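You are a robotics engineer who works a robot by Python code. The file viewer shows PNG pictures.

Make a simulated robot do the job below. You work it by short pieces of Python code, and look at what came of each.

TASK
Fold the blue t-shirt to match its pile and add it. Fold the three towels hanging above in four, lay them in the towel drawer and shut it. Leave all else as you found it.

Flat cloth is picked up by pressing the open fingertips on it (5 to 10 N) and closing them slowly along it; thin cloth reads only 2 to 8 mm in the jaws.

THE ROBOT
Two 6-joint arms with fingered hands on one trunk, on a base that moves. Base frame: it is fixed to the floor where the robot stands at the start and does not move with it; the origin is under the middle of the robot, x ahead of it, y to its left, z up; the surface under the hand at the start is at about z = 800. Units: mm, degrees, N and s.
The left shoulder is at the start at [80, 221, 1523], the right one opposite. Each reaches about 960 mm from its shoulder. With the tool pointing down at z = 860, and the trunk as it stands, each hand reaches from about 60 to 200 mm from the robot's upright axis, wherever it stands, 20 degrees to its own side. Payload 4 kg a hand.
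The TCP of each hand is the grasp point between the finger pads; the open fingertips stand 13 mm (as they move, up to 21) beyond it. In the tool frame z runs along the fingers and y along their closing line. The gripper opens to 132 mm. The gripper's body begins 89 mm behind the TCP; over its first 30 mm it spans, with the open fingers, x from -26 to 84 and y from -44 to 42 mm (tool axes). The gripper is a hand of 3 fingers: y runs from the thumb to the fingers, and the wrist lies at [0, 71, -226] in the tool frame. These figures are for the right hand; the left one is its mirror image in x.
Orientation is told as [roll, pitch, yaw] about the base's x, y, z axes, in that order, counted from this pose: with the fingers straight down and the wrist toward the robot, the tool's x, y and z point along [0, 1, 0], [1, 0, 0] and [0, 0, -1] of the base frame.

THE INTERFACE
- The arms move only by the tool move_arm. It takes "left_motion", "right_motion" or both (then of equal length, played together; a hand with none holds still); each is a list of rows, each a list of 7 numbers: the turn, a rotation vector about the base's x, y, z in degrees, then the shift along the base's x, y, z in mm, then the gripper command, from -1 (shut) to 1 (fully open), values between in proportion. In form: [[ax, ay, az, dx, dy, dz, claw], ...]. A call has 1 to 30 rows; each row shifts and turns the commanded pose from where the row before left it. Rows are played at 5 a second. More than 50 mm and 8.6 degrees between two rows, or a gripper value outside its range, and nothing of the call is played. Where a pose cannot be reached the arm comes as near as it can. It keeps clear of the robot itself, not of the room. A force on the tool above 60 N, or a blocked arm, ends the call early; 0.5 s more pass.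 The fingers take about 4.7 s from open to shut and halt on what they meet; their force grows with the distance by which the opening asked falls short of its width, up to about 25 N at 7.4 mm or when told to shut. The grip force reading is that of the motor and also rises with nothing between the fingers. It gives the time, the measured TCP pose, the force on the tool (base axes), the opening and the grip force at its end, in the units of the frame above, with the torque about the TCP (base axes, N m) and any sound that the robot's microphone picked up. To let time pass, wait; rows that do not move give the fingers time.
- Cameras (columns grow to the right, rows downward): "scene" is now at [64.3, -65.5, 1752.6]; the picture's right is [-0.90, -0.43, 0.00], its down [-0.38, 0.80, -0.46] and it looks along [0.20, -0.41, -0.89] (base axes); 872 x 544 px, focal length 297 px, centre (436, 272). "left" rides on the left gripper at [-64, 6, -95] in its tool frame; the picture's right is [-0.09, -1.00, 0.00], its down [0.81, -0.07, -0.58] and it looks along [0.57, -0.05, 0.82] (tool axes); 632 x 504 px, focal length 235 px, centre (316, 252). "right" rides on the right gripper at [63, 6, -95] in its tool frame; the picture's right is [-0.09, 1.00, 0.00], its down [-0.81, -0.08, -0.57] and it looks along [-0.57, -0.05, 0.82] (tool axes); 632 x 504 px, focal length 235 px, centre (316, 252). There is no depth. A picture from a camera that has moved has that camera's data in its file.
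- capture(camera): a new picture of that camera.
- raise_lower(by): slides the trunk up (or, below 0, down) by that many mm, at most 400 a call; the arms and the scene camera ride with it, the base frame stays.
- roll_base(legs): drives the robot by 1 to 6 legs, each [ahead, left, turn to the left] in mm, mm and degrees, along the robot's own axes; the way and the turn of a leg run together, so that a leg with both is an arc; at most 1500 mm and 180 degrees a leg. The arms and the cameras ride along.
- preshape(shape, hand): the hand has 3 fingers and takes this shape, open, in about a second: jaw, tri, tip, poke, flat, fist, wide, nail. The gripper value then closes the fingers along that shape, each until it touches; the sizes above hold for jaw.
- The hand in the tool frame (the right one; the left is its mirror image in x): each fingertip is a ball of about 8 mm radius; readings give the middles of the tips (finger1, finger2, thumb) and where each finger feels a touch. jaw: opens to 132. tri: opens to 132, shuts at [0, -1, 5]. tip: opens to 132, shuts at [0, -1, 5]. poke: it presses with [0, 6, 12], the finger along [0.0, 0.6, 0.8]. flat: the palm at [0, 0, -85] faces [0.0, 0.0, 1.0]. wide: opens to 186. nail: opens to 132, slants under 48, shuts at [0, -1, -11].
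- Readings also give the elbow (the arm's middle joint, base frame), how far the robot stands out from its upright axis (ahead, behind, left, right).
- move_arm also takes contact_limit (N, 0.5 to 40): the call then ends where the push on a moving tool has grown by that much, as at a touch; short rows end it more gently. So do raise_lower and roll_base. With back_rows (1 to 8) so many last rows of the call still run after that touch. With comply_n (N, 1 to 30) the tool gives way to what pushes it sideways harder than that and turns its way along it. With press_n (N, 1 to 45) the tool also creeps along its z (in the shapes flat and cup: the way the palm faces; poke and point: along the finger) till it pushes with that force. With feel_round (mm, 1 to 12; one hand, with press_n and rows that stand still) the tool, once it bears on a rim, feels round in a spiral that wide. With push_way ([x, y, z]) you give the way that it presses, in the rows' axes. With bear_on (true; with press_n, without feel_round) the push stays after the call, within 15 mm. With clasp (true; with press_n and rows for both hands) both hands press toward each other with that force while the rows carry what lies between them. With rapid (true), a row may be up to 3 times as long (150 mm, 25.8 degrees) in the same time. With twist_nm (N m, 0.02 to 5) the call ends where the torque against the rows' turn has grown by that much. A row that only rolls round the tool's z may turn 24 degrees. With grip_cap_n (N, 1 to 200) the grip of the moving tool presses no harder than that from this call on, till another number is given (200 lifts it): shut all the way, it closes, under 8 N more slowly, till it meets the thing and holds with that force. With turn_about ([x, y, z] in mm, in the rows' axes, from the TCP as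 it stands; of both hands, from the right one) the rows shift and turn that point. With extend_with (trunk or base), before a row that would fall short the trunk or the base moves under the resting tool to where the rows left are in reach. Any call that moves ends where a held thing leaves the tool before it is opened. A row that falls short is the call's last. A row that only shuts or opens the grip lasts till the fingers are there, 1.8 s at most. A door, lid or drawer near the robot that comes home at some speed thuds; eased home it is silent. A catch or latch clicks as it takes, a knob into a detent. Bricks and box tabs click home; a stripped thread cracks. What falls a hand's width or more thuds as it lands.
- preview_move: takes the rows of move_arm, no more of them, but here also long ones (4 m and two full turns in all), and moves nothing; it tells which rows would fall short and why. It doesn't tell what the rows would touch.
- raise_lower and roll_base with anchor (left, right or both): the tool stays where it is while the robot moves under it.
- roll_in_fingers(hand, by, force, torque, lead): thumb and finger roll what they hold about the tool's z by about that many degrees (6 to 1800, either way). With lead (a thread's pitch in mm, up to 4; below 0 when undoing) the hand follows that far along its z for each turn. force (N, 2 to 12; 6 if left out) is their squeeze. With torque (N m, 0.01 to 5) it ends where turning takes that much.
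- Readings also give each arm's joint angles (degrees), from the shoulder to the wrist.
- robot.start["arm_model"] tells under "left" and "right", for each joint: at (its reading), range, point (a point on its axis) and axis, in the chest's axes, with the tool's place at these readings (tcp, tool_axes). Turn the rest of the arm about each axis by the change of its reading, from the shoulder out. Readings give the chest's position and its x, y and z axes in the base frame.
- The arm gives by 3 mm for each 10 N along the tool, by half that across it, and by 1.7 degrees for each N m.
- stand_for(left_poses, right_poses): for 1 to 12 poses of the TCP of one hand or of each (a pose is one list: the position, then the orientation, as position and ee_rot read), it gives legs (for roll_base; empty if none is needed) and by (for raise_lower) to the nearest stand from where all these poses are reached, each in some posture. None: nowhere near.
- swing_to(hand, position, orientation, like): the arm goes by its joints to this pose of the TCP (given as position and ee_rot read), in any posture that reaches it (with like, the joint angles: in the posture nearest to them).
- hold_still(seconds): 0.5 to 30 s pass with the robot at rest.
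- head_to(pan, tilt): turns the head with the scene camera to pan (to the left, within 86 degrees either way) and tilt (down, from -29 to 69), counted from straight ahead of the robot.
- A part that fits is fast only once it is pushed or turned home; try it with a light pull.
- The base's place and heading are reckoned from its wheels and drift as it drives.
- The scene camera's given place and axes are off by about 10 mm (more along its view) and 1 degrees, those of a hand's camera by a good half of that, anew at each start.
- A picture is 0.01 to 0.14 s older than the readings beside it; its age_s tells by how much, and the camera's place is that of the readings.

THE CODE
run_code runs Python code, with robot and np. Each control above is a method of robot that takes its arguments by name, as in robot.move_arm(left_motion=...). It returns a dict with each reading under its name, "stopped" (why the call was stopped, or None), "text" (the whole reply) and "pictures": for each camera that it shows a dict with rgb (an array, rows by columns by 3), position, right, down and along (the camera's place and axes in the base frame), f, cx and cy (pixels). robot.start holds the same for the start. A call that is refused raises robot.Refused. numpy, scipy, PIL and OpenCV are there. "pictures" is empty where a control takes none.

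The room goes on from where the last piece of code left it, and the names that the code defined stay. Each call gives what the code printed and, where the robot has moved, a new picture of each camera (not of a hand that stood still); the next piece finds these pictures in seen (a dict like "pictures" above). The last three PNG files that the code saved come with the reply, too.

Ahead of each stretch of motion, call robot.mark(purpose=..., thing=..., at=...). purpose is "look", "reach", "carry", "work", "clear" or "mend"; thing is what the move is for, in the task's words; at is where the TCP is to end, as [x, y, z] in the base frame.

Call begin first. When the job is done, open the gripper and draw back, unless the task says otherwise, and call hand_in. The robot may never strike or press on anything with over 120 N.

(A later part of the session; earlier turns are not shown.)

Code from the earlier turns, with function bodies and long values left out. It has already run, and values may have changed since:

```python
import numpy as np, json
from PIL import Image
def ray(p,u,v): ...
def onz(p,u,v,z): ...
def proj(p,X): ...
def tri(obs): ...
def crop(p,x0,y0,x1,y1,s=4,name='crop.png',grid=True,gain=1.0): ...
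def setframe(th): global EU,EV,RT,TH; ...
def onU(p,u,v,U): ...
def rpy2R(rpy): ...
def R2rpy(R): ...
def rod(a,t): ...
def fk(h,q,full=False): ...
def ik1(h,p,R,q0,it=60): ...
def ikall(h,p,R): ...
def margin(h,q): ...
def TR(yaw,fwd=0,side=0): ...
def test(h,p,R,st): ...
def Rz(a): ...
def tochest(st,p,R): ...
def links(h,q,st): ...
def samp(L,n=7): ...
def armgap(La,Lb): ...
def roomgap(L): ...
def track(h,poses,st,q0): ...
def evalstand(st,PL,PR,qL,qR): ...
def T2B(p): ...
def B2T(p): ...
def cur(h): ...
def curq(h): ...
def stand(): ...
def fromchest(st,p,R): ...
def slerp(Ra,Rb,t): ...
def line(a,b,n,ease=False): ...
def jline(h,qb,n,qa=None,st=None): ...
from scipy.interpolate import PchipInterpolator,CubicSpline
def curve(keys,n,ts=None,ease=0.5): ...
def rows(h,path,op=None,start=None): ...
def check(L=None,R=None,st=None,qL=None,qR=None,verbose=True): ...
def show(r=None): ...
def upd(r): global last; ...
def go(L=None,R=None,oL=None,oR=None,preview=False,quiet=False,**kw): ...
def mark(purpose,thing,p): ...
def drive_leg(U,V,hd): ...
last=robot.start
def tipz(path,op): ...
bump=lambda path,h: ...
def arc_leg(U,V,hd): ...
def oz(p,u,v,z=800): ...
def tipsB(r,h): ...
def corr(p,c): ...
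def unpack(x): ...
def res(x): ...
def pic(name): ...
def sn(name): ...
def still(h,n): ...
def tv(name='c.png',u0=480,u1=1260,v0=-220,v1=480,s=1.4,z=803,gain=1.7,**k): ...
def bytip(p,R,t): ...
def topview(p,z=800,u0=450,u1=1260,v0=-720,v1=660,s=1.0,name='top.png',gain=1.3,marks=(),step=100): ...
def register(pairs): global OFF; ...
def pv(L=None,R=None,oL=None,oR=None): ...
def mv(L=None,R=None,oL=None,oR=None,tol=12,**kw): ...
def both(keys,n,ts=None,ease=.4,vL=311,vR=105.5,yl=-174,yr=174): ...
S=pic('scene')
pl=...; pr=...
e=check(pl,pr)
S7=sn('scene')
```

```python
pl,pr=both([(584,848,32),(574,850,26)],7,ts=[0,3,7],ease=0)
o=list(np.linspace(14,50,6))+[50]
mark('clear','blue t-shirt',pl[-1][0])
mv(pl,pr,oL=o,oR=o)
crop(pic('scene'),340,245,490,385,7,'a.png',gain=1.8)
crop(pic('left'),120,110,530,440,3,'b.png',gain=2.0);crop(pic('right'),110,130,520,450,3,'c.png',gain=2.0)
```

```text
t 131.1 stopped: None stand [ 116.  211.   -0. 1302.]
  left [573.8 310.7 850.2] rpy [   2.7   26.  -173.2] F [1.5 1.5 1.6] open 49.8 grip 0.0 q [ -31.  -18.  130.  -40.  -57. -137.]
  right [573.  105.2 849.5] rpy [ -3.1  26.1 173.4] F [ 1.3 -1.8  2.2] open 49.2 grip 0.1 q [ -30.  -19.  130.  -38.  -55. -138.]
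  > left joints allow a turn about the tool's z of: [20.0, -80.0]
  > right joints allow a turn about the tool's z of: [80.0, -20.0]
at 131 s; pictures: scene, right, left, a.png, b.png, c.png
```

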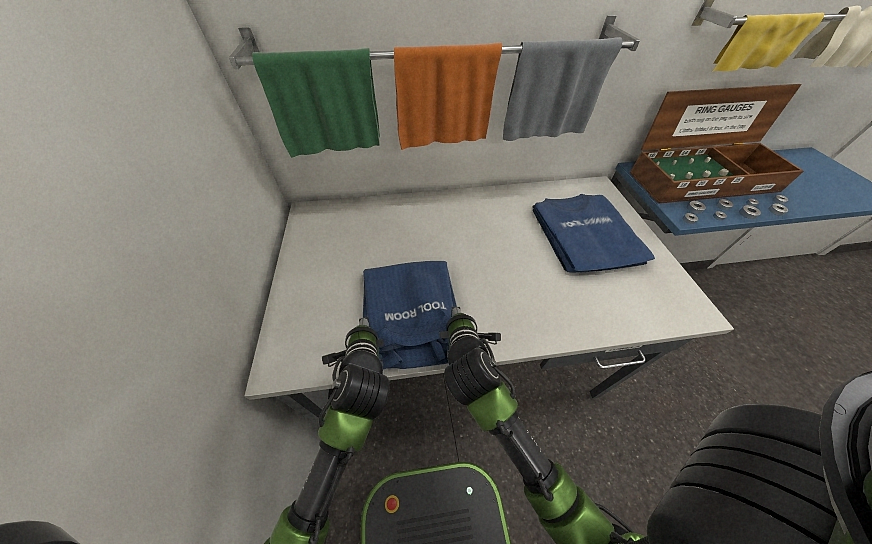

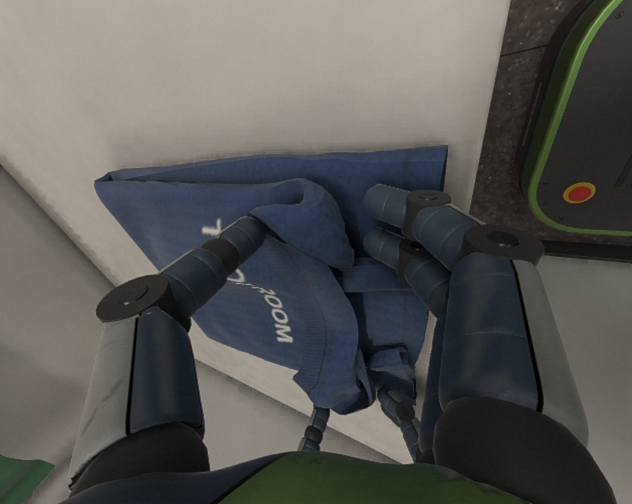

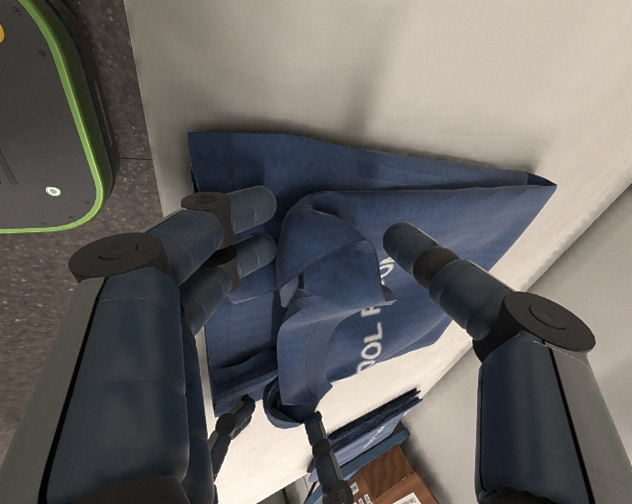

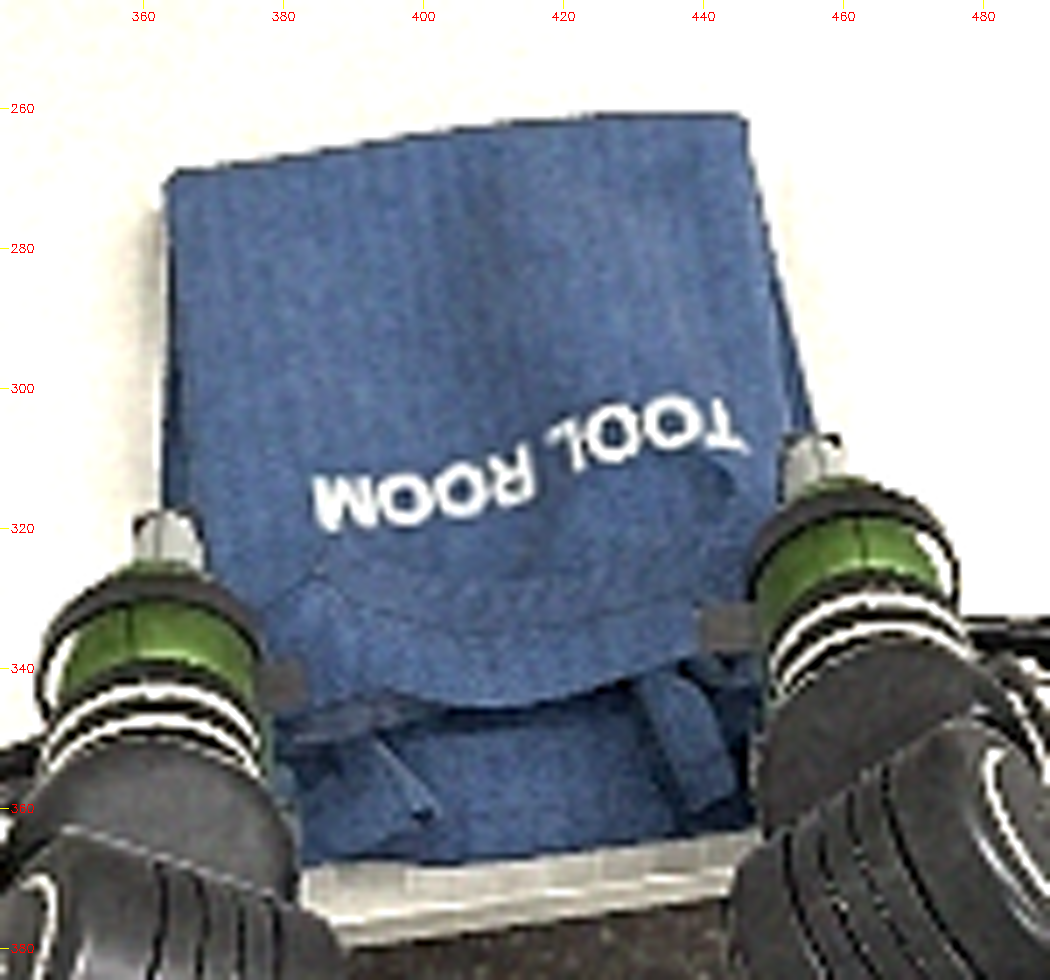

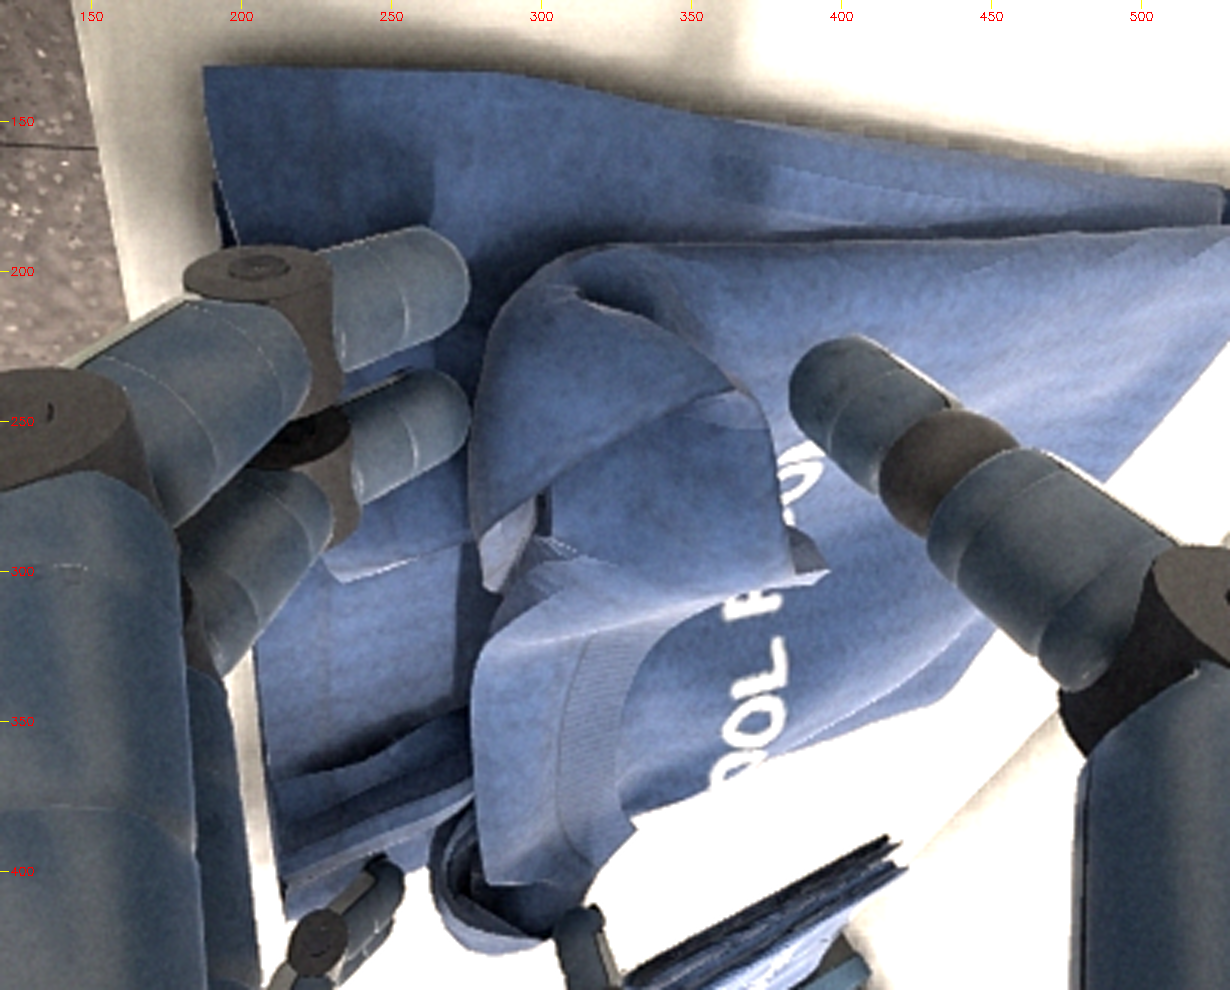

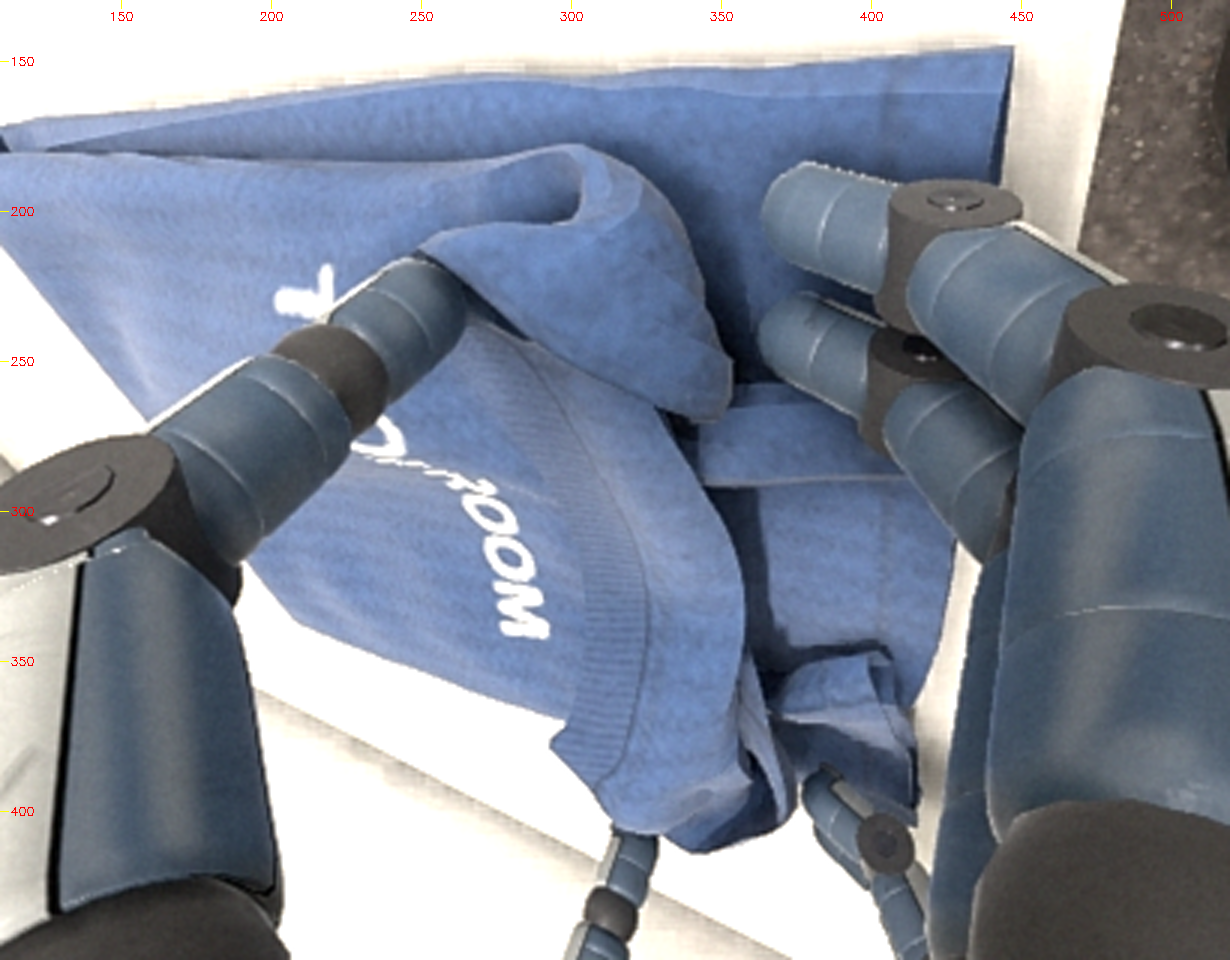

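```python
Sx=sn('scene');Lx=sn('left');Rx=sn('right')
for n,o in dict(collarL=[(Lx,395,300),(Rx,293,378),(Sx,384.5,326)],collarR=[(Lx,331,386),(Sx,442,310)],M=[(Rx,280,341),(Sx,385,315)],T=[(Rx,218,220),(Sx,446,308)],foldL=[(Lx,556,184),(Rx,207,336),(Sx,363.5,270)],foldR=[(Rx,94,182),(Sx,446,261.5),(Lx,420,340)],hemL=[(Lx,188,132),(Rx,414,405)],hemR=[(Rx,447,145),(Lx,215,416)],O2=[(Lx,368,350),(Sx,429,308)]).items():
    X,e=tri(o);print(n,B2T(X).round(),np.round(e,1))
for h in ('left','right'): print(h,[B2T(t).round() for t in tipsB(last,h)])
for z in (830,845): print(z,'L corner',oz(Lx,370,245,z).round(),'R corner',oz(Rx,252,213,z).round(),'collar mid',oz(Sx,412,328,z).round(),'crease',oz(Sx,412,346,z).round())
```

```text
collarL [622. 272. 859.] [4.4 6.7 8.6]
collarR [637. 123. 849.] [8.6 8.6]
M [669. 279. 823.] [1. 1.]
T [660. 111. 834.] [0.1 0.1]
foldL [831. 337. 828.] [1.2 0.5 1.5]
foldR [825.  81. 826.] [2.7 6.3 8.5]
hemL [522. 339. 811.] [0.4 0.4]
hemR [521.  78. 815.] [1. 1.]
O2 [665. 158. 839.] [1.4 1.4]
left [array([546., 319., 831.]), array([547., 296., 831.]), array([607., 314., 861.])]
right [array([545.,  97., 830.]), array([547., 121., 831.]), array([605., 102., 861.])]
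830 L corner [621. 288. 830.] R corner [629. 107. 830.] collar mid [614. 209. 830.] crease [564. 214. 830.]
845 L corner [604. 300. 845.] R corner [613.  98. 845.] collar mid [606. 209. 845.] crease [557. 213. 845.]
at 131 s; pictures: none, as the robot has not moved
```

```python
keys=[(607,862,26,50),(632,868,17,74),(655,858,6,98),(654,838,0,110),(612,837,0,110),(575,848,0,110),(530,843,0,110),(495,842,0,110)]
ts=np.array([0,3,6,10,14,17.5,22,26.]);n=26;t=np.arange(1,n+1)
K=PchipInterpolator(ts,np.array(keys,float))(t)
vl=np.interp(t,[0,10],[314,297]);vr=np.interp(t,[0,10],[102,106])
pl=[bytip((k[0],v,k[1]),TR(-174,k[2]),(0,-(k[3]/2+9),4)) for k,v in zip(K,vl)]
pr=[bytip((k[0],v,k[1]),TR(174,k[2]),(0,-(k[3]/2+9),4)) for k,v in zip(K,vr)]
print(np.array([np.r_[p,(p+R@np.array([0,k[3]/2+8,5]))] for (p,R),k in zip(pl,K)]).round()[::2])
e=check(pl,pr);assert e['err']<1 and e['gap']>30
mark('work','blue t-shirt',pl[-1][0])
mv(pl,pr,oL=list(K[:,3]),oR=list(K[:,3]))
crop(pic('scene'),340,245,490,395,7,'a.png',gain=1.8)
```

```text
[[579. 308. 854. 547. 304. 835.]
 [587. 304. 858. 546. 299. 841.]
 [596. 300. 858. 544. 294. 844.]
 [595. 296. 853. 537. 290. 844.]
 [591. 292. 844. 529. 286. 838.]
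 [585. 290. 842. 523. 284. 837.]
 [561. 290. 841. 498. 284. 836.]
 [538. 290. 843. 475. 284. 838.]
 [517. 290. 851. 454. 284. 846.]
 [496. 290. 851. 433. 284. 846.]
 [476. 290. 848. 413. 284. 843.]
 [457. 290. 847. 395. 284. 842.]
 [440. 290. 846. 377. 284. 841.]]
ikerr 0.2 margins 8 6 armgap 67 wall/towel/table [ 61. 447. 124.] end [ -42.  -20.  139.  -28.  -90. -140.] [ -38.  -22.  141.  -26.  -88. -143.] maxdq [np.float64(4.0), np.float64(5.0)]
  left max step 4.1 13.6
  right max step 4.1 13.6
t 137.7 stopped: None stand [ 116.  211.   -0. 1302.]
  left [431.1 291.  846.1] rpy [   0.    -0.1 -173.8] F [0.8 0.1 0.9] open 111.0 grip 0.1 q [ -42.  -20.  140.  -29.  -90. -140.]
  right [431.6 112.4 846.5] rpy [  0.1   0.2 173.8] F [ 0.8 -0.8 -0.1] open 110.7 grip 0.2 q [ -38.  -22.  141.  -27.  -88. -142.]
  > left joints allow a turn about the tool's z of: [30.0, -40.0]
  > right joints allow a turn about the tool's z of: [40.0, -20.0]
at 138 s; pictures: scene, right, left, a.png
```

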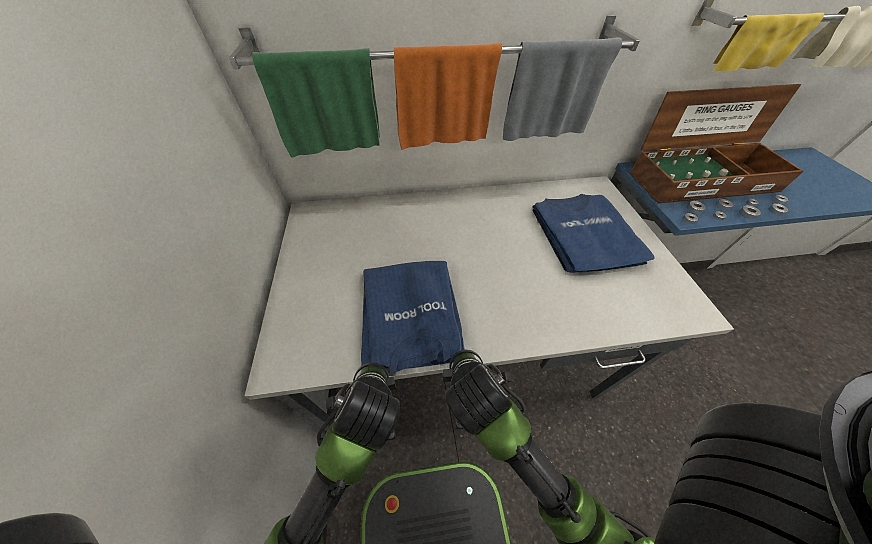

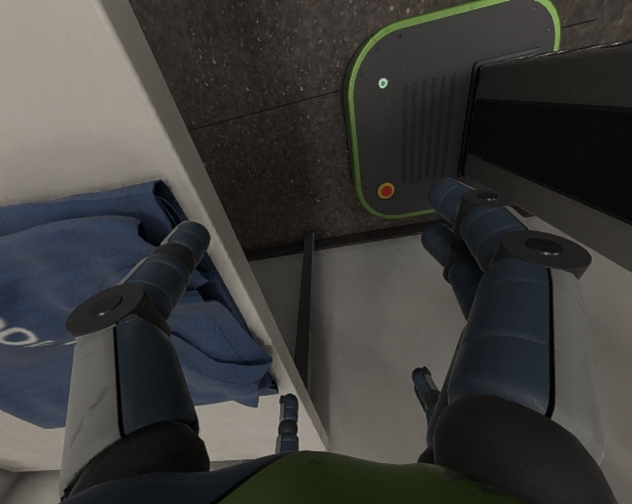

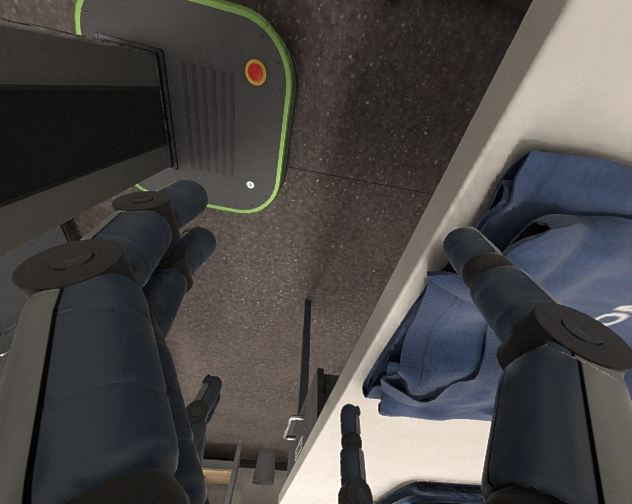

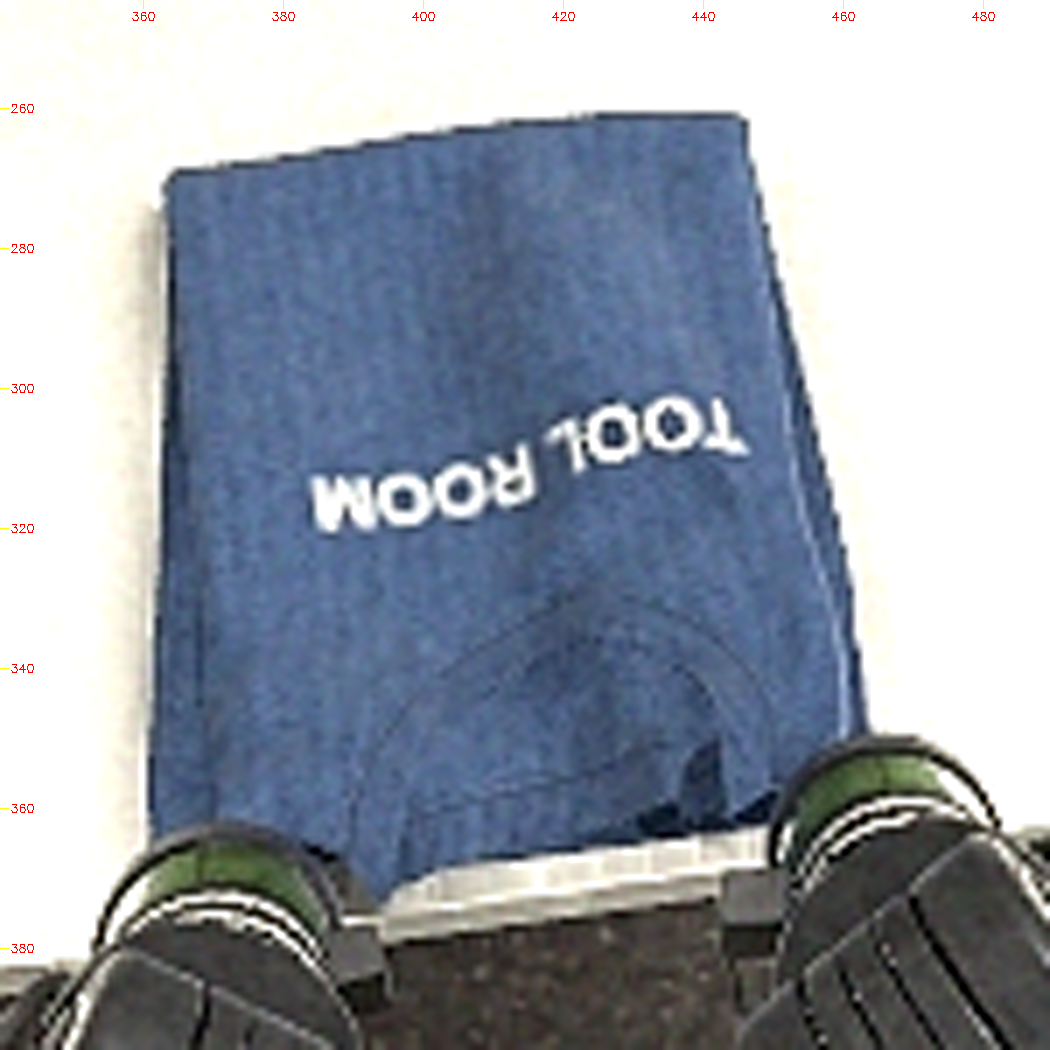

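```python
Lx=sn('left');Rx=sn('right');Sx=sn('scene')
crop(Lx,340,130,632,440,3,'a.png',gain=1.9);crop(Rx,0,160,310,440,3,'b.png',gain=2.2)
topview(Sx,z=825,u0=460,u1=900,v0=0,v1=420,s=2.2,name='c.png',gain=1.7,step=50)
```

```text
at 138 s; pictures: a.png, b.png, c.png
```

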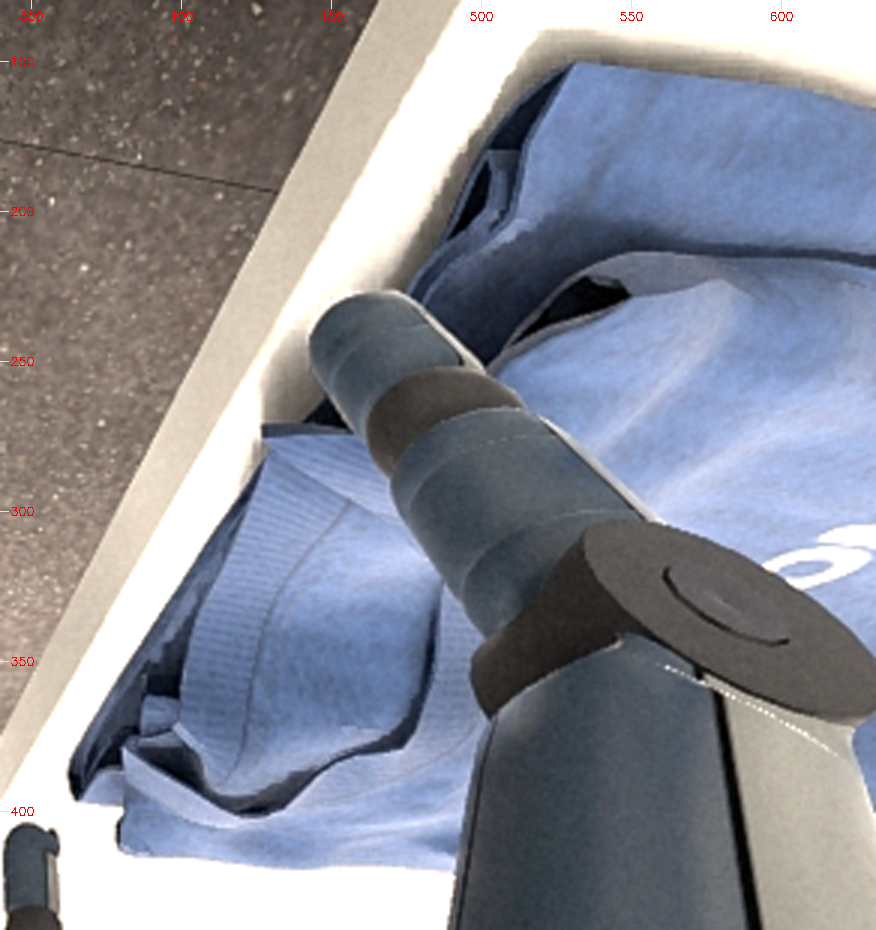

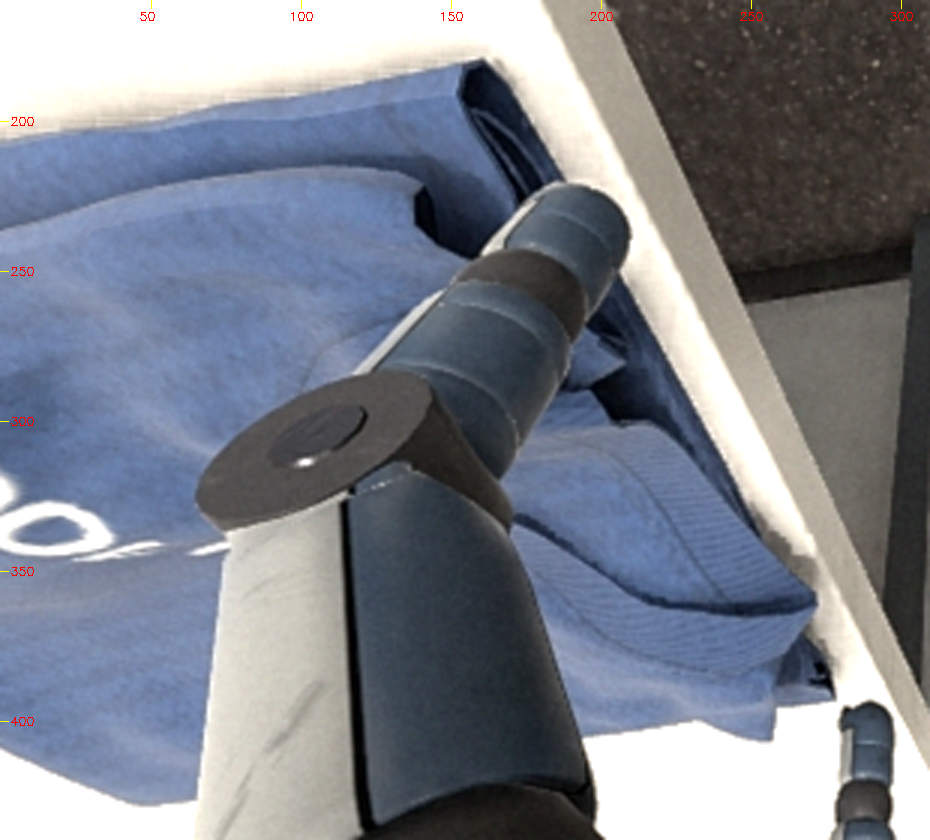

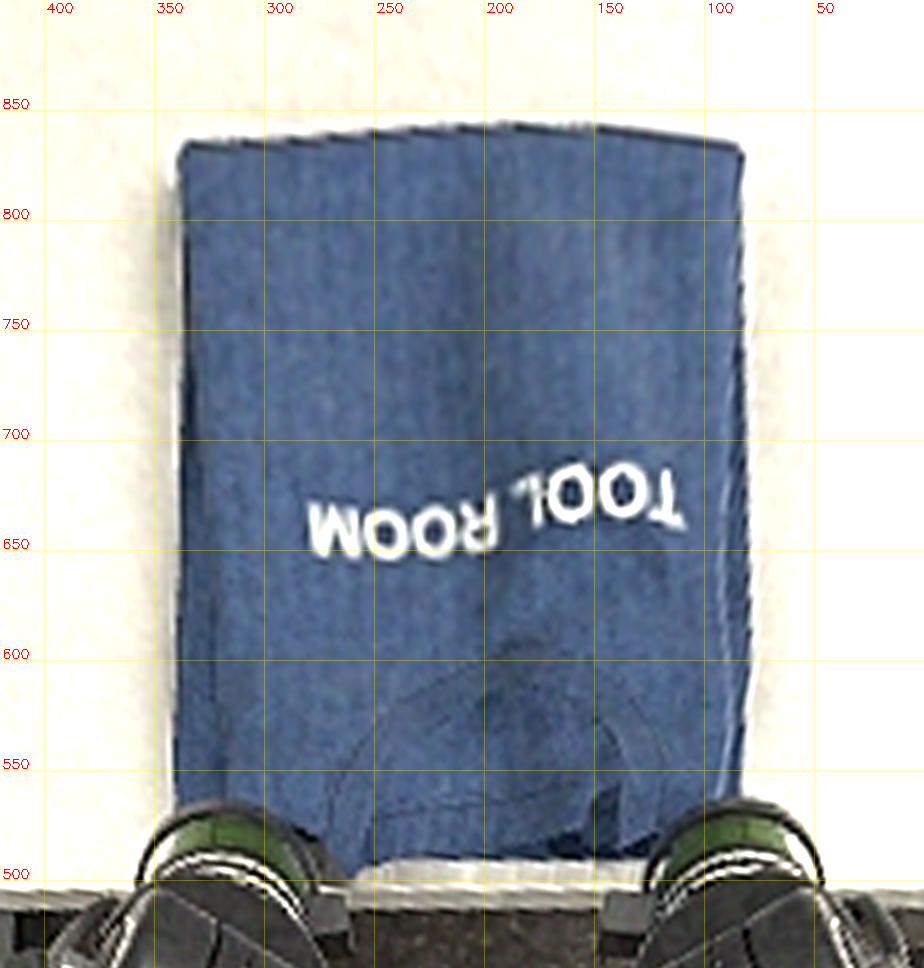

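```python
print('table edge by hands',oz(Lx,530,0),oz(Lx,440,190),oz(Rx,99,0),oz(Rx,200,215))
st0=stand()
def turnpath(n,z=822):
    t=np.arange(1,n+1)/n;s=t*t*(3-2*t)*.35+t*.65
    U=PchipInterpolator([0,.22,.5,.8,1],[690,732,722,690,650])(s);V=208-18*s
    return [((u,v,z),TR(174-180*x)) for u,v,x in zip(U,V,s)]
for zc in (1500,1540,1580):
    st=(st0[0],st0[1],st0[2],zc)
    q,e=track('right',[((690,208,822),TR(174))]+turnpath(15),st,curq('right'))
    print(zc,e.max().round(1),q[0].round(),q[:,4].min().round(),q[-1].round(),q[:,2].min().round())
    for p,ln in (((492,290,813),72),((420,290,830),72),((790,290,1200),72)):
        print('   ',p,[x.round() for x in test('left',p,TR(0,ln),(st[0],st[1],st[3]))])
```

```text
table edge by hands [491.2 388.9 800. ] [495.5 309.7 800. ] [505.1   5.6 800. ] [510.2 109.2 800. ]
1500 42.1 [ -28.   19.   59.  -29.  -47. -132.] -106.0 [-20.  45.  12.  16. -94.  22.] 12.0
    (492, 290, 813) [array([-54., -23.,  85., -35., -48.,  74.]), array([ -54.,  -23.,   85.,  145.,   48., -106.])]
    (420, 290, 830) [array([-77., -28.,  92., -36., -61.,  94.]), array([-77., -28.,  92., 144.,  61., -86.])]
    (790, 290, 1200) [array([-20.,  16., 113., -10., -99.,  15.])]
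1540 64.5 [ -28.   23.   46.  -35.  -39. -125.] -103.0 [-20.  36.  27.  16. -99.  23.] 22.0
    (492, 290, 813) [array([-54., -19.,  75., -39., -43.,  80.]), array([ -54.,  -19.,   75.,  141.,   43., -100.])]
    (420, 290, 830) [array([-77., -24.,  82., -38., -56.,  98.]), array([-77., -24.,  82., 142.,  56., -82.])]
    (790, 290, 1200) [array([-20.,  13., 110., -10., -92.,  16.])]
1580 88.3 [ -28.   33.   20.  -51.  -27. -105.] -100.0 [-20.  33.  27.  15. -96.  22.] 18.0
    (492, 290, 813) [array([-54., -14.,  62., -45., -37.,  88.]), array([-54., -14.,  62., 135.,  37., -92.])]
    (420, 290, 830) [array([-77., -20.,  70., -42., -51., 104.]), array([-77., -20.,  70., 138.,  51., -76.])]
    (790, 290, 1200) [array([-20.,  11., 106., -10., -86.,  17.])]
at 138 s; pictures: none, as the robot has not moved
```

```python
def turnpath(n,z=820,V0=208,V1=190,y0=174):
    t=np.arange(1,n+1)/n;s=t*t*(3-2*t)*.35+t*.65
    U=PchipInterpolator([0,.2,.45,.8,1],[688,722,712,672,628])(s);V=V0+(V1-V0)*s
    return [((u,v,z),TR(y0-180*x)) for u,v,x in zip(U,V,s)]
for U0 in (116,160,200):
  for V1 in (190,100):
    for zc in (1420,1450,1480,1510):
        st=(U0,211,0,zc)
        q,e=track('right',[((690,208,820),TR(174))]+turnpath(15,V1=V1),st,curq('right'))
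        print(U0,V1,zc,e.max().round(1),'j6min',q[:,4].min().round(),'j4min',q[:,2].min().round(),q[-1].round())
```

```text
116 190 1420 42.3 j6min -115.0 j4min 34.0 [ -21.   26.   61.   20. -115.   32.]
116 190 1450 8.2 j6min -115.0 j4min 12.0 [ -21.   28.   53.   19. -115.   30.]
116 190 1480 1353.1 j6min -96.0 j4min 2.0 [   4.  124.    2.  -65.   55. -172.]
116 190 1510 1050.2 j6min -107.0 j4min 2.0 [ -21.  124.    2.   63. -107. -172.]
116 100 1420 72.1 j6min -115.0 j4min 47.0 [ -11.   22.   69.   14. -115.   22.]
116 100 1450 39.2 j6min -115.0 j4min 36.0 [ -11.   23.   62.   13. -115.   20.]
116 100 1480 5.5 j6min -115.0 j4min 12.0 [ -11.   24.   53.   12. -115.   19.]
116 100 1510 1394.4 j6min -104.0 j4min 2.0 [  19.  124.    2.  -57.   74. -172.]
160 190 1420 70.2 j6min -115.0 j4min 53.0 [ -22.   19.   73.   22. -115.   36.]
160 190 1450 35.5 j6min -115.0 j4min 45.0 [ -22.   20.   66.   21. -115.   33.]
160 190 1480 1.6 j6min -115.0 j4min 32.0 [ -23.   21.   59.   20. -115.   31.]
160 190 1510 1365.0 j6min -97.0 j4min 2.0 [  16.  124.    2.  -85.  115. -172.]
160 100 1420 95.0 j6min -115.0 j4min 62.0 [ -12.   14.   80.   16. -115.   25.]
160 100 1450 61.1 j6min -115.0 j4min 54.0 [ -12.   15.   73.   14. -115.   23.]
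160 100 1480 27.6 j6min -115.0 j4min 45.0 [ -12.   16.   66.   14. -115.   21.]
160 100 1510 0.0 j6min -114.0 j4min 32.0 [ -12.   18.   58.   13. -114.   20.]
200 190 1420 90.2 j6min -115.0 j4min 65.0 [ -24.   13.   81.   24. -115.   39.]
200 190 1450 55.6 j6min -115.0 j4min 58.0 [ -24.   13.   75.   23. -115.   37.]
200 190 1480 22.2 j6min -115.0 j4min 50.0 [ -24.   14.   69.   22. -115.   34.]
200 190 1510 0.1 j6min -113.0 j4min 38.0 [ -24.   16.   61.   21. -111.   32.]
200 100 1420 111.2 j6min -115.0 j4min 72.0 [ -13.    8.   89.   17. -115.   27.]
200 100 1450 76.2 j6min -115.0 j4min 66.0 [ -13.    8.   82.   16. -115.   25.]
200 100 1480 42.9 j6min -115.0 j4min 58.0 [ -13.    9.   76.   15. -115.   23.]
200 100 1510 10.6 j6min -115.0 j4min 50.0 [ -14.   10.   68.   14. -115.   21.]
at 138 s; pictures: none, as the robot has not moved
```

```python
def turnpath(n,d,Vm,V1,y0,z=820,U1=632,Um=715):
    t=np.arange(0,n+1)/n;s=t*t*(3-2*t)*.35+t*.65
    U=PchipInterpolator([0,.18,.5,.8,1],[672,Um,Um-12,Um-25,U1])(s);V=PchipInterpolator([0,.5,1],[208,Vm,V1])(s)
    return [(np.array([u,v,z])+Rz(-180*x)@np.array([d,0,0]),TR(y0-180*x)) for u,v,x in zip(U,V,s)]
out=[]
for d in (20,40):
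 for y0 in (176,188):
  for Vm,V1 in ((180,180),(130,130),(100,130),(60,60),(0,-60)):
    for zc in (1465,1480,1495,1510):
        st=(116,211,0,zc);P=turnpath(14,d,Vm,V1,y0)
        q0,e0=ik1('right',*tochest(st,*P[0]),[-28,19,59,-29,-47,-132])
        q,e=track('right',P,st,q0)
        if e.max()<1: out.append((min(q[:,4].min()+115,(q[:,2].min()-15)/3,172+q[:,5].min()),d,y0,Vm,V1,zc,q[:,4].min().round(),q[:,2].min().round(),q[:,5].min().round()))
for o in sorted(out)[::-1][:12]: print(np.round(o))
```

```text
[   3.   40.  176.  100.  130. 1510. -112.   28. -133.]
[   2.   20.  188.    0.  -60. 1510. -113.   35. -152.]
[   2.   20.  176.  100.  130. 1495. -113.   23. -135.]
[   2.   40.  188.  130.  130. 1510. -113.   29. -152.]
[   2.   40.  188.  100.  130. 1510. -113.   34. -152.]
[   1.   20.  176.   60.   60. 1510. -113.   19. -133.]
[   1.   20.  188.   60.   60. 1510. -114.   28. -152.]
[   1.   40.  176.  130.  130. 1510. -112.   19. -133.]
[   1.   20.  176.    0.  -60. 1510. -114.   29. -133.]
[   1.   40.  188.  180.  180. 1495. -114.   23. -154.]
[   0.   20.  188.  100.  130. 1495. -115.   29. -153.]
[   0.   20.  188.  130.  130. 1495. -115.   22. -153.]
at 138 s; pictures: none, as the robot has not moved
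```

```python
TP=turnpath(30,35,105,130,186)
mark('reach','blue t-shirt',TP[0][0])
upd(robot.raise_lower(by=1510-stand()[3]));show()
st=stand()
qL,e1=ik1('left',*tochest(st,(440,380,930),TR(-10,72)),[-30,-20,100,-20,-60,40]);print(qL,e1)
pl=jline('left',qL,30)
g=TP[0][0].copy();g[2]=848
pr=curve([cur('right'),((640,180,930),TR(182)),(g+[-3,-1,25],TR(186)),(g,TR(186))],30)
print(np.array([p for p,R in pl]).round()[::3])
e=check(pl,pr);assert e['err']<1 and e['gap']>30 and e['room'][0]>20
mv(pl,pr,oL=np.linspace(110,64,30),oR=np.linspace(112,132,30))
mv(None,line(cur('right'),(g-[0,0,14],TR(186)),3)+[(g-[0,0,14],TR(186))]*6,press_n=10,push_way=[0,0,-1])
print(last['text'])
```

```text
t 140.7 stopped: None stand [ 116.  211.   -0. 1510.]
  left [ 431.2  290.9 1052.6] rpy [  -0.1   -0.1 -173.8] F [0.3 0.7 0.7] open 111.0 grip 0.0 q [ -42.  -20.  140.  -29.  -90. -139.]
  right [ 432.   112.6 1053.3] rpy [  0.1   0.1 173.8] F [-0.4 -0.4 -0.2] open 110.7 grip 0.0 q [ -38.  -22.  141.  -27.  -88. -142.]
[-50.7 -43.1 114.6 -33.9 -60.   59.5] 0.13086725419355824
[[ 428.  287. 1049.]
 [ 427.  268. 1033.]
 [ 429.  250. 1016.]
 [ 436.  236. 1002.]
 [ 445.  231.  990.]
 [ 454.  239.  980.]
 [ 460.  260.  970.]
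 [ 461.  291.  960.]
 [ 456.  326.  949.]
 [ 447.  361.  937.]]
ikerr 0.2 margins 8 8 armgap 66 wall/towel/table [-55. 330. 131.] end [-51. -43. 115. -34. -60.  59.] [ -25.   20.   60.  -18.  -43. -152.] maxdq [np.float64(8.0), np.float64(4.0)]
  left max step 6.7 12.8
  right max step 0.6 15.2
Traceback (most recent call last):
  File "code51", line 11, in <module>
    e=check(pl,pr);assert e['err']<1 and e['gap']>30 and e['room'][0]>20
                          ^^^^^^^^^^^^^^^^^^^^^^^^^^^^^^^^^^^^^^^^^^^^^^
AssertionError
at 141 s; pictures: scene, right, left
```

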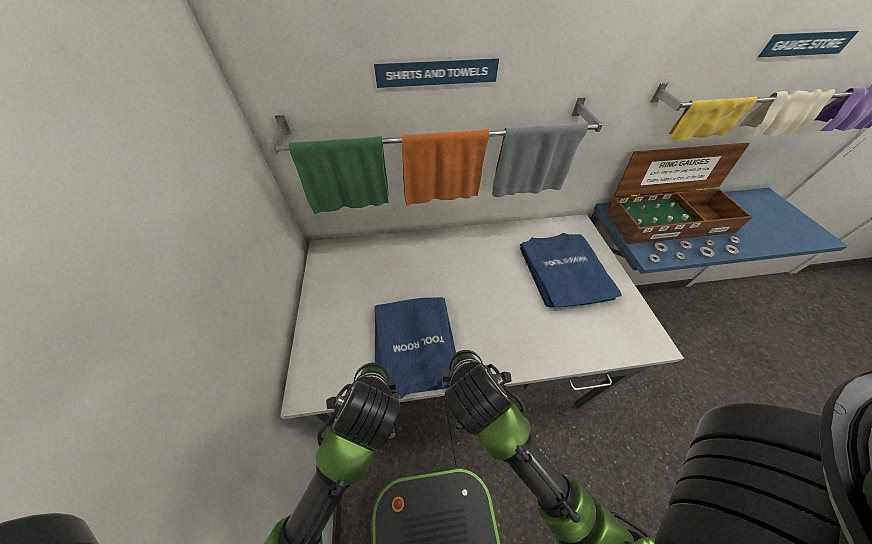

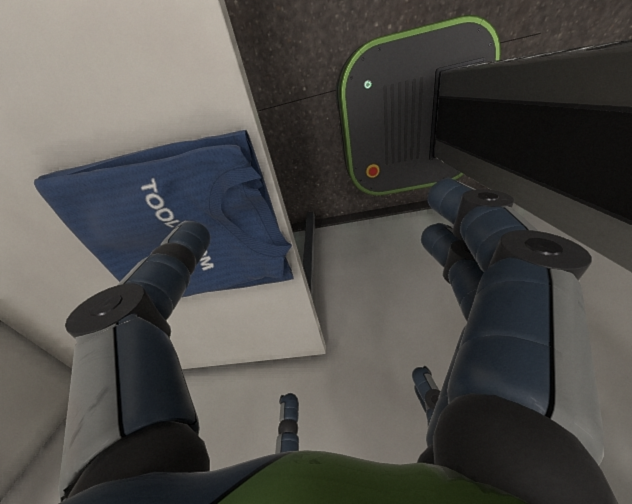

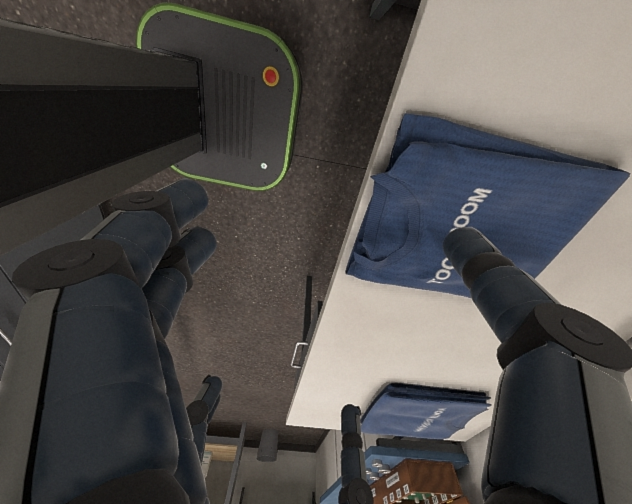

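```python
qL,e1=ik1('left',*tochest(st,(545,400,950),TR(-8,70)),[-10,-30,110,-10,-60,20]);print(qL,e1)
pl=jline('left',qL,30)
print(np.array([p for p,R in pl]).round()[::3])
e=check(pl,pr);assert e['err']<1 and e['gap']>30 and e['room'][0]>20
mv(pl,pr,oL=np.linspace(110,64,30),oR=np.linspace(112,132,30))
mv(None,line(cur('right'),(g-[0,0,14],TR(186)),3)+[(g-[0,0,14],TR(186))]*6,press_n=10,push_way=[0,0,-1])
print(last['text'])
```

```text
[-14.5 -32.  114.9 -15.1 -55.8  15.5] 0.06545477220718667
[[ 431.  289. 1050.]
 [ 438.  277. 1037.]
 [ 451.  265. 1024.]
 [ 469.  257. 1012.]
 [ 491.  257. 1003.]
 [ 513.  267.  996.]
 [ 533.  289.  989.]
 [ 546.  319.  980.]
 [ 551.  352.  969.]
 [ 549.  383.  957.]]
ikerr 0.2 margins 8 8 armgap 63 wall/towel/table [ 57. 330. 131.] end [-15. -32. 115. -15. -56.  15.] [ -25.   20.   60.  -18.  -43. -152.] maxdq [np.float64(6.0), np.float64(4.0)]
  left max step 6.8 11.8
  right max step 0.6 15.2
t 147.9 stopped: None stand [ 117.  212.   -0. 1510.]
  left [546.1 400.  951.6] rpy [ 20.8 -68.4 -22.4] F [2.5 0.4 2.2] open 63.3 grip 0.1 q [-14. -32. 116. -15. -56.  15.]
  right [707.4 208.  848.7] rpy [  -0.2   -0.3 -173.9] F [ 0.7 -0.7  0.9] open 130.5 grip 0.1 q [ -26.   19.   62.  -18.  -44. -152.]
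  > left joints allow a turn about the tool's z of: [170.0, -70.0]
  > right joints allow a turn about the tool's z of: [80.0, -10.0]
t 150.3 stopped: None stand [ 116.  212.   -0. 1510.]
  left [545.7 399.4 951.2] rpy [ 20.9 -68.4 -22.5] F [2.3 0.1 2.1] open 63.3 grip 0.0 q [-14. -32. 116. -15. -56.  15.]
  right [708.4 208.7 817.3] rpy [   0.    -0.3 -173.8] F [-0.7 -2.5  9.5] open 131.7 grip 0.1 q [ -26.   22.   52.  -20.  -37. -149.]
  > left_mean force: [2.26, -0.57, 2.11]
  > right_mean force: [-0.07, -1.67, 6.54]
  > right joints allow a turn about the tool's z of: [60.0, -10.0]
time_s: 150.3
left_position: [645.8, 191.0, 951.2]
left_ee_rot: [20.9, -68.4, -41.6]
left_contact_force: [2.2, -0.7, 2.1]
left_mean force: [2.26, -0.57, 2.11]
left_moment: [0.07, 0.44, -0.06]
left_opening: 63.3
left_grip_force: 0.0
left_shape: jaw
left_fingertips: [[-11.7, 40.2, 5.0], [11.9, 40.1, 4.8], [-0.1, -40.7, 4.2]]
left_joint angles: [-14.4, -32.3, 0.0, 115.6, -14.8, -55.9, 15.0]
left_elbow: [186.0, 429.0, 1173.0]
right_position: [737.3, -42.4, 817.3]
right_ee_rot: [0.0, -0.3, 167.1]
right_contact_force: [-1.5, -2.1, 9.5]
right_mean force: [-0.07, -1.67, 6.54]
right_moment: [0.15, 0.28, 0.07]
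right_opening: 131.7
right_grip_force: 0.1
right_shape: jaw
right_fingertips: [[12.9, 74.9, 5.2], [-11.8, 74.6, 5.5], [0.5, -76.0, 3.4]]
right_joint angles: [-25.6, 21.7, 0.0, 52.0, -20.2, -37.3, -148.7]
right_elbow: [353.0, -62.0, 1176.0]
right joints allow a turn about the tool's z of: [60.0, -10.0]
trunk travel left (down, up): [-763.0, 77.0]
robot x, y, heading: [176.0, 153.7, -19.3]
stands out: [680.0, 290.0, 320.0, 320.0]
chest position: [178.3, 154.3, 1509.8]
chest axes: [[0.9437, -0.3309, -0.0006], [0.3309, 0.9437, -0.0004], [0.0007, 0.0002, 1.0]]
head pan, tilt: [-7.9, 52.0]
at 150 s; pictures: scene, right, left
```

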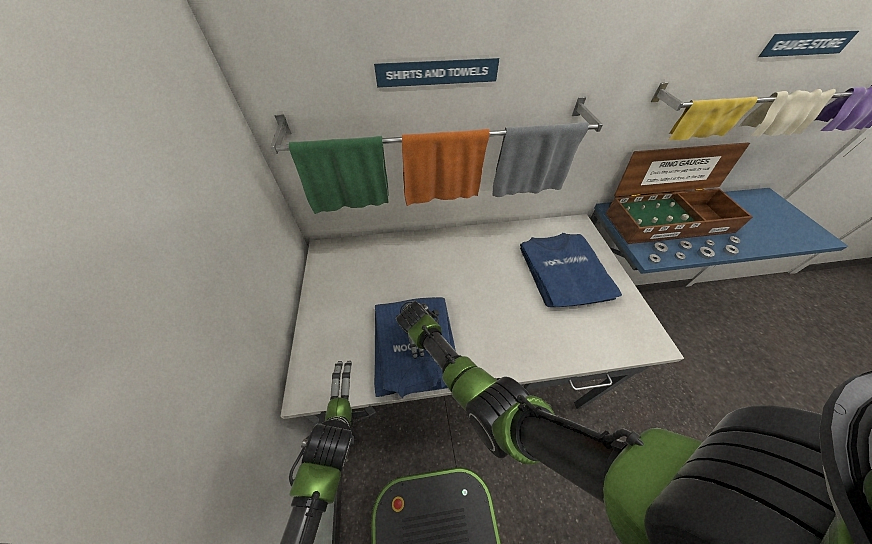

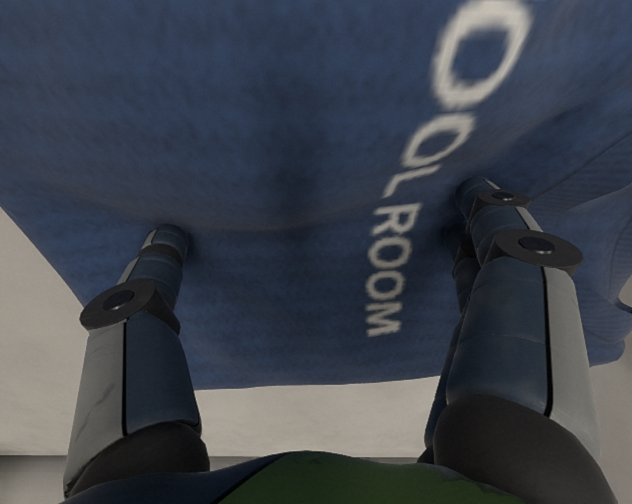

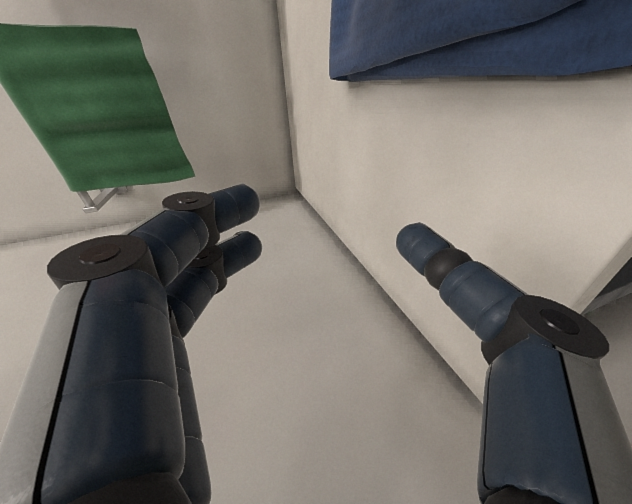

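```python
TP=turnpath(40,35,105,130,186,z=cur('right')[0][2])
e=check(None,TP[1:]);assert e['err']<1 and e['gap']>30
mark('work','blue t-shirt',TP[-1][0])
mv(None,TP[1:15],press_n=10,push_way=[0,0,-1])
tv(u0=420,u1=1000,v0=-150,v1=450,s=1.6,z=820)
```

```text
ikerr 0.0 margins 32 3 armgap 157 wall/towel/table [ 80. 305. 100.] end [-15. -32. 115. -15. -56.  15.] [ -17.   23.   50.    8. -112.   11.] maxdq [np.float64(0.0), np.float64(5.0)]
  right max step 5.3 10.5
t 153.7 stopped: None stand [ 116.  213.   -0. 1510.]
  left [545.7 399.9 951.1] rpy [ 20.8 -68.4 -22.4] F [2.2 0.2 2.2] open 63.3 grip 0.1 q [-14. -32. 116. -15. -56.  15.]
  right [730.2  92.  817.6] rpy [ -0.1   0.  127.2] F [ 0.5  2.3 11.1] open 131.4 grip 0.1 q [-18.  28.  42. -43. -62. -91.]
  > right joints allow a turn about the tool's z of: [20.0, -60.0]
at 154 s; pictures: scene, right, c.png
```

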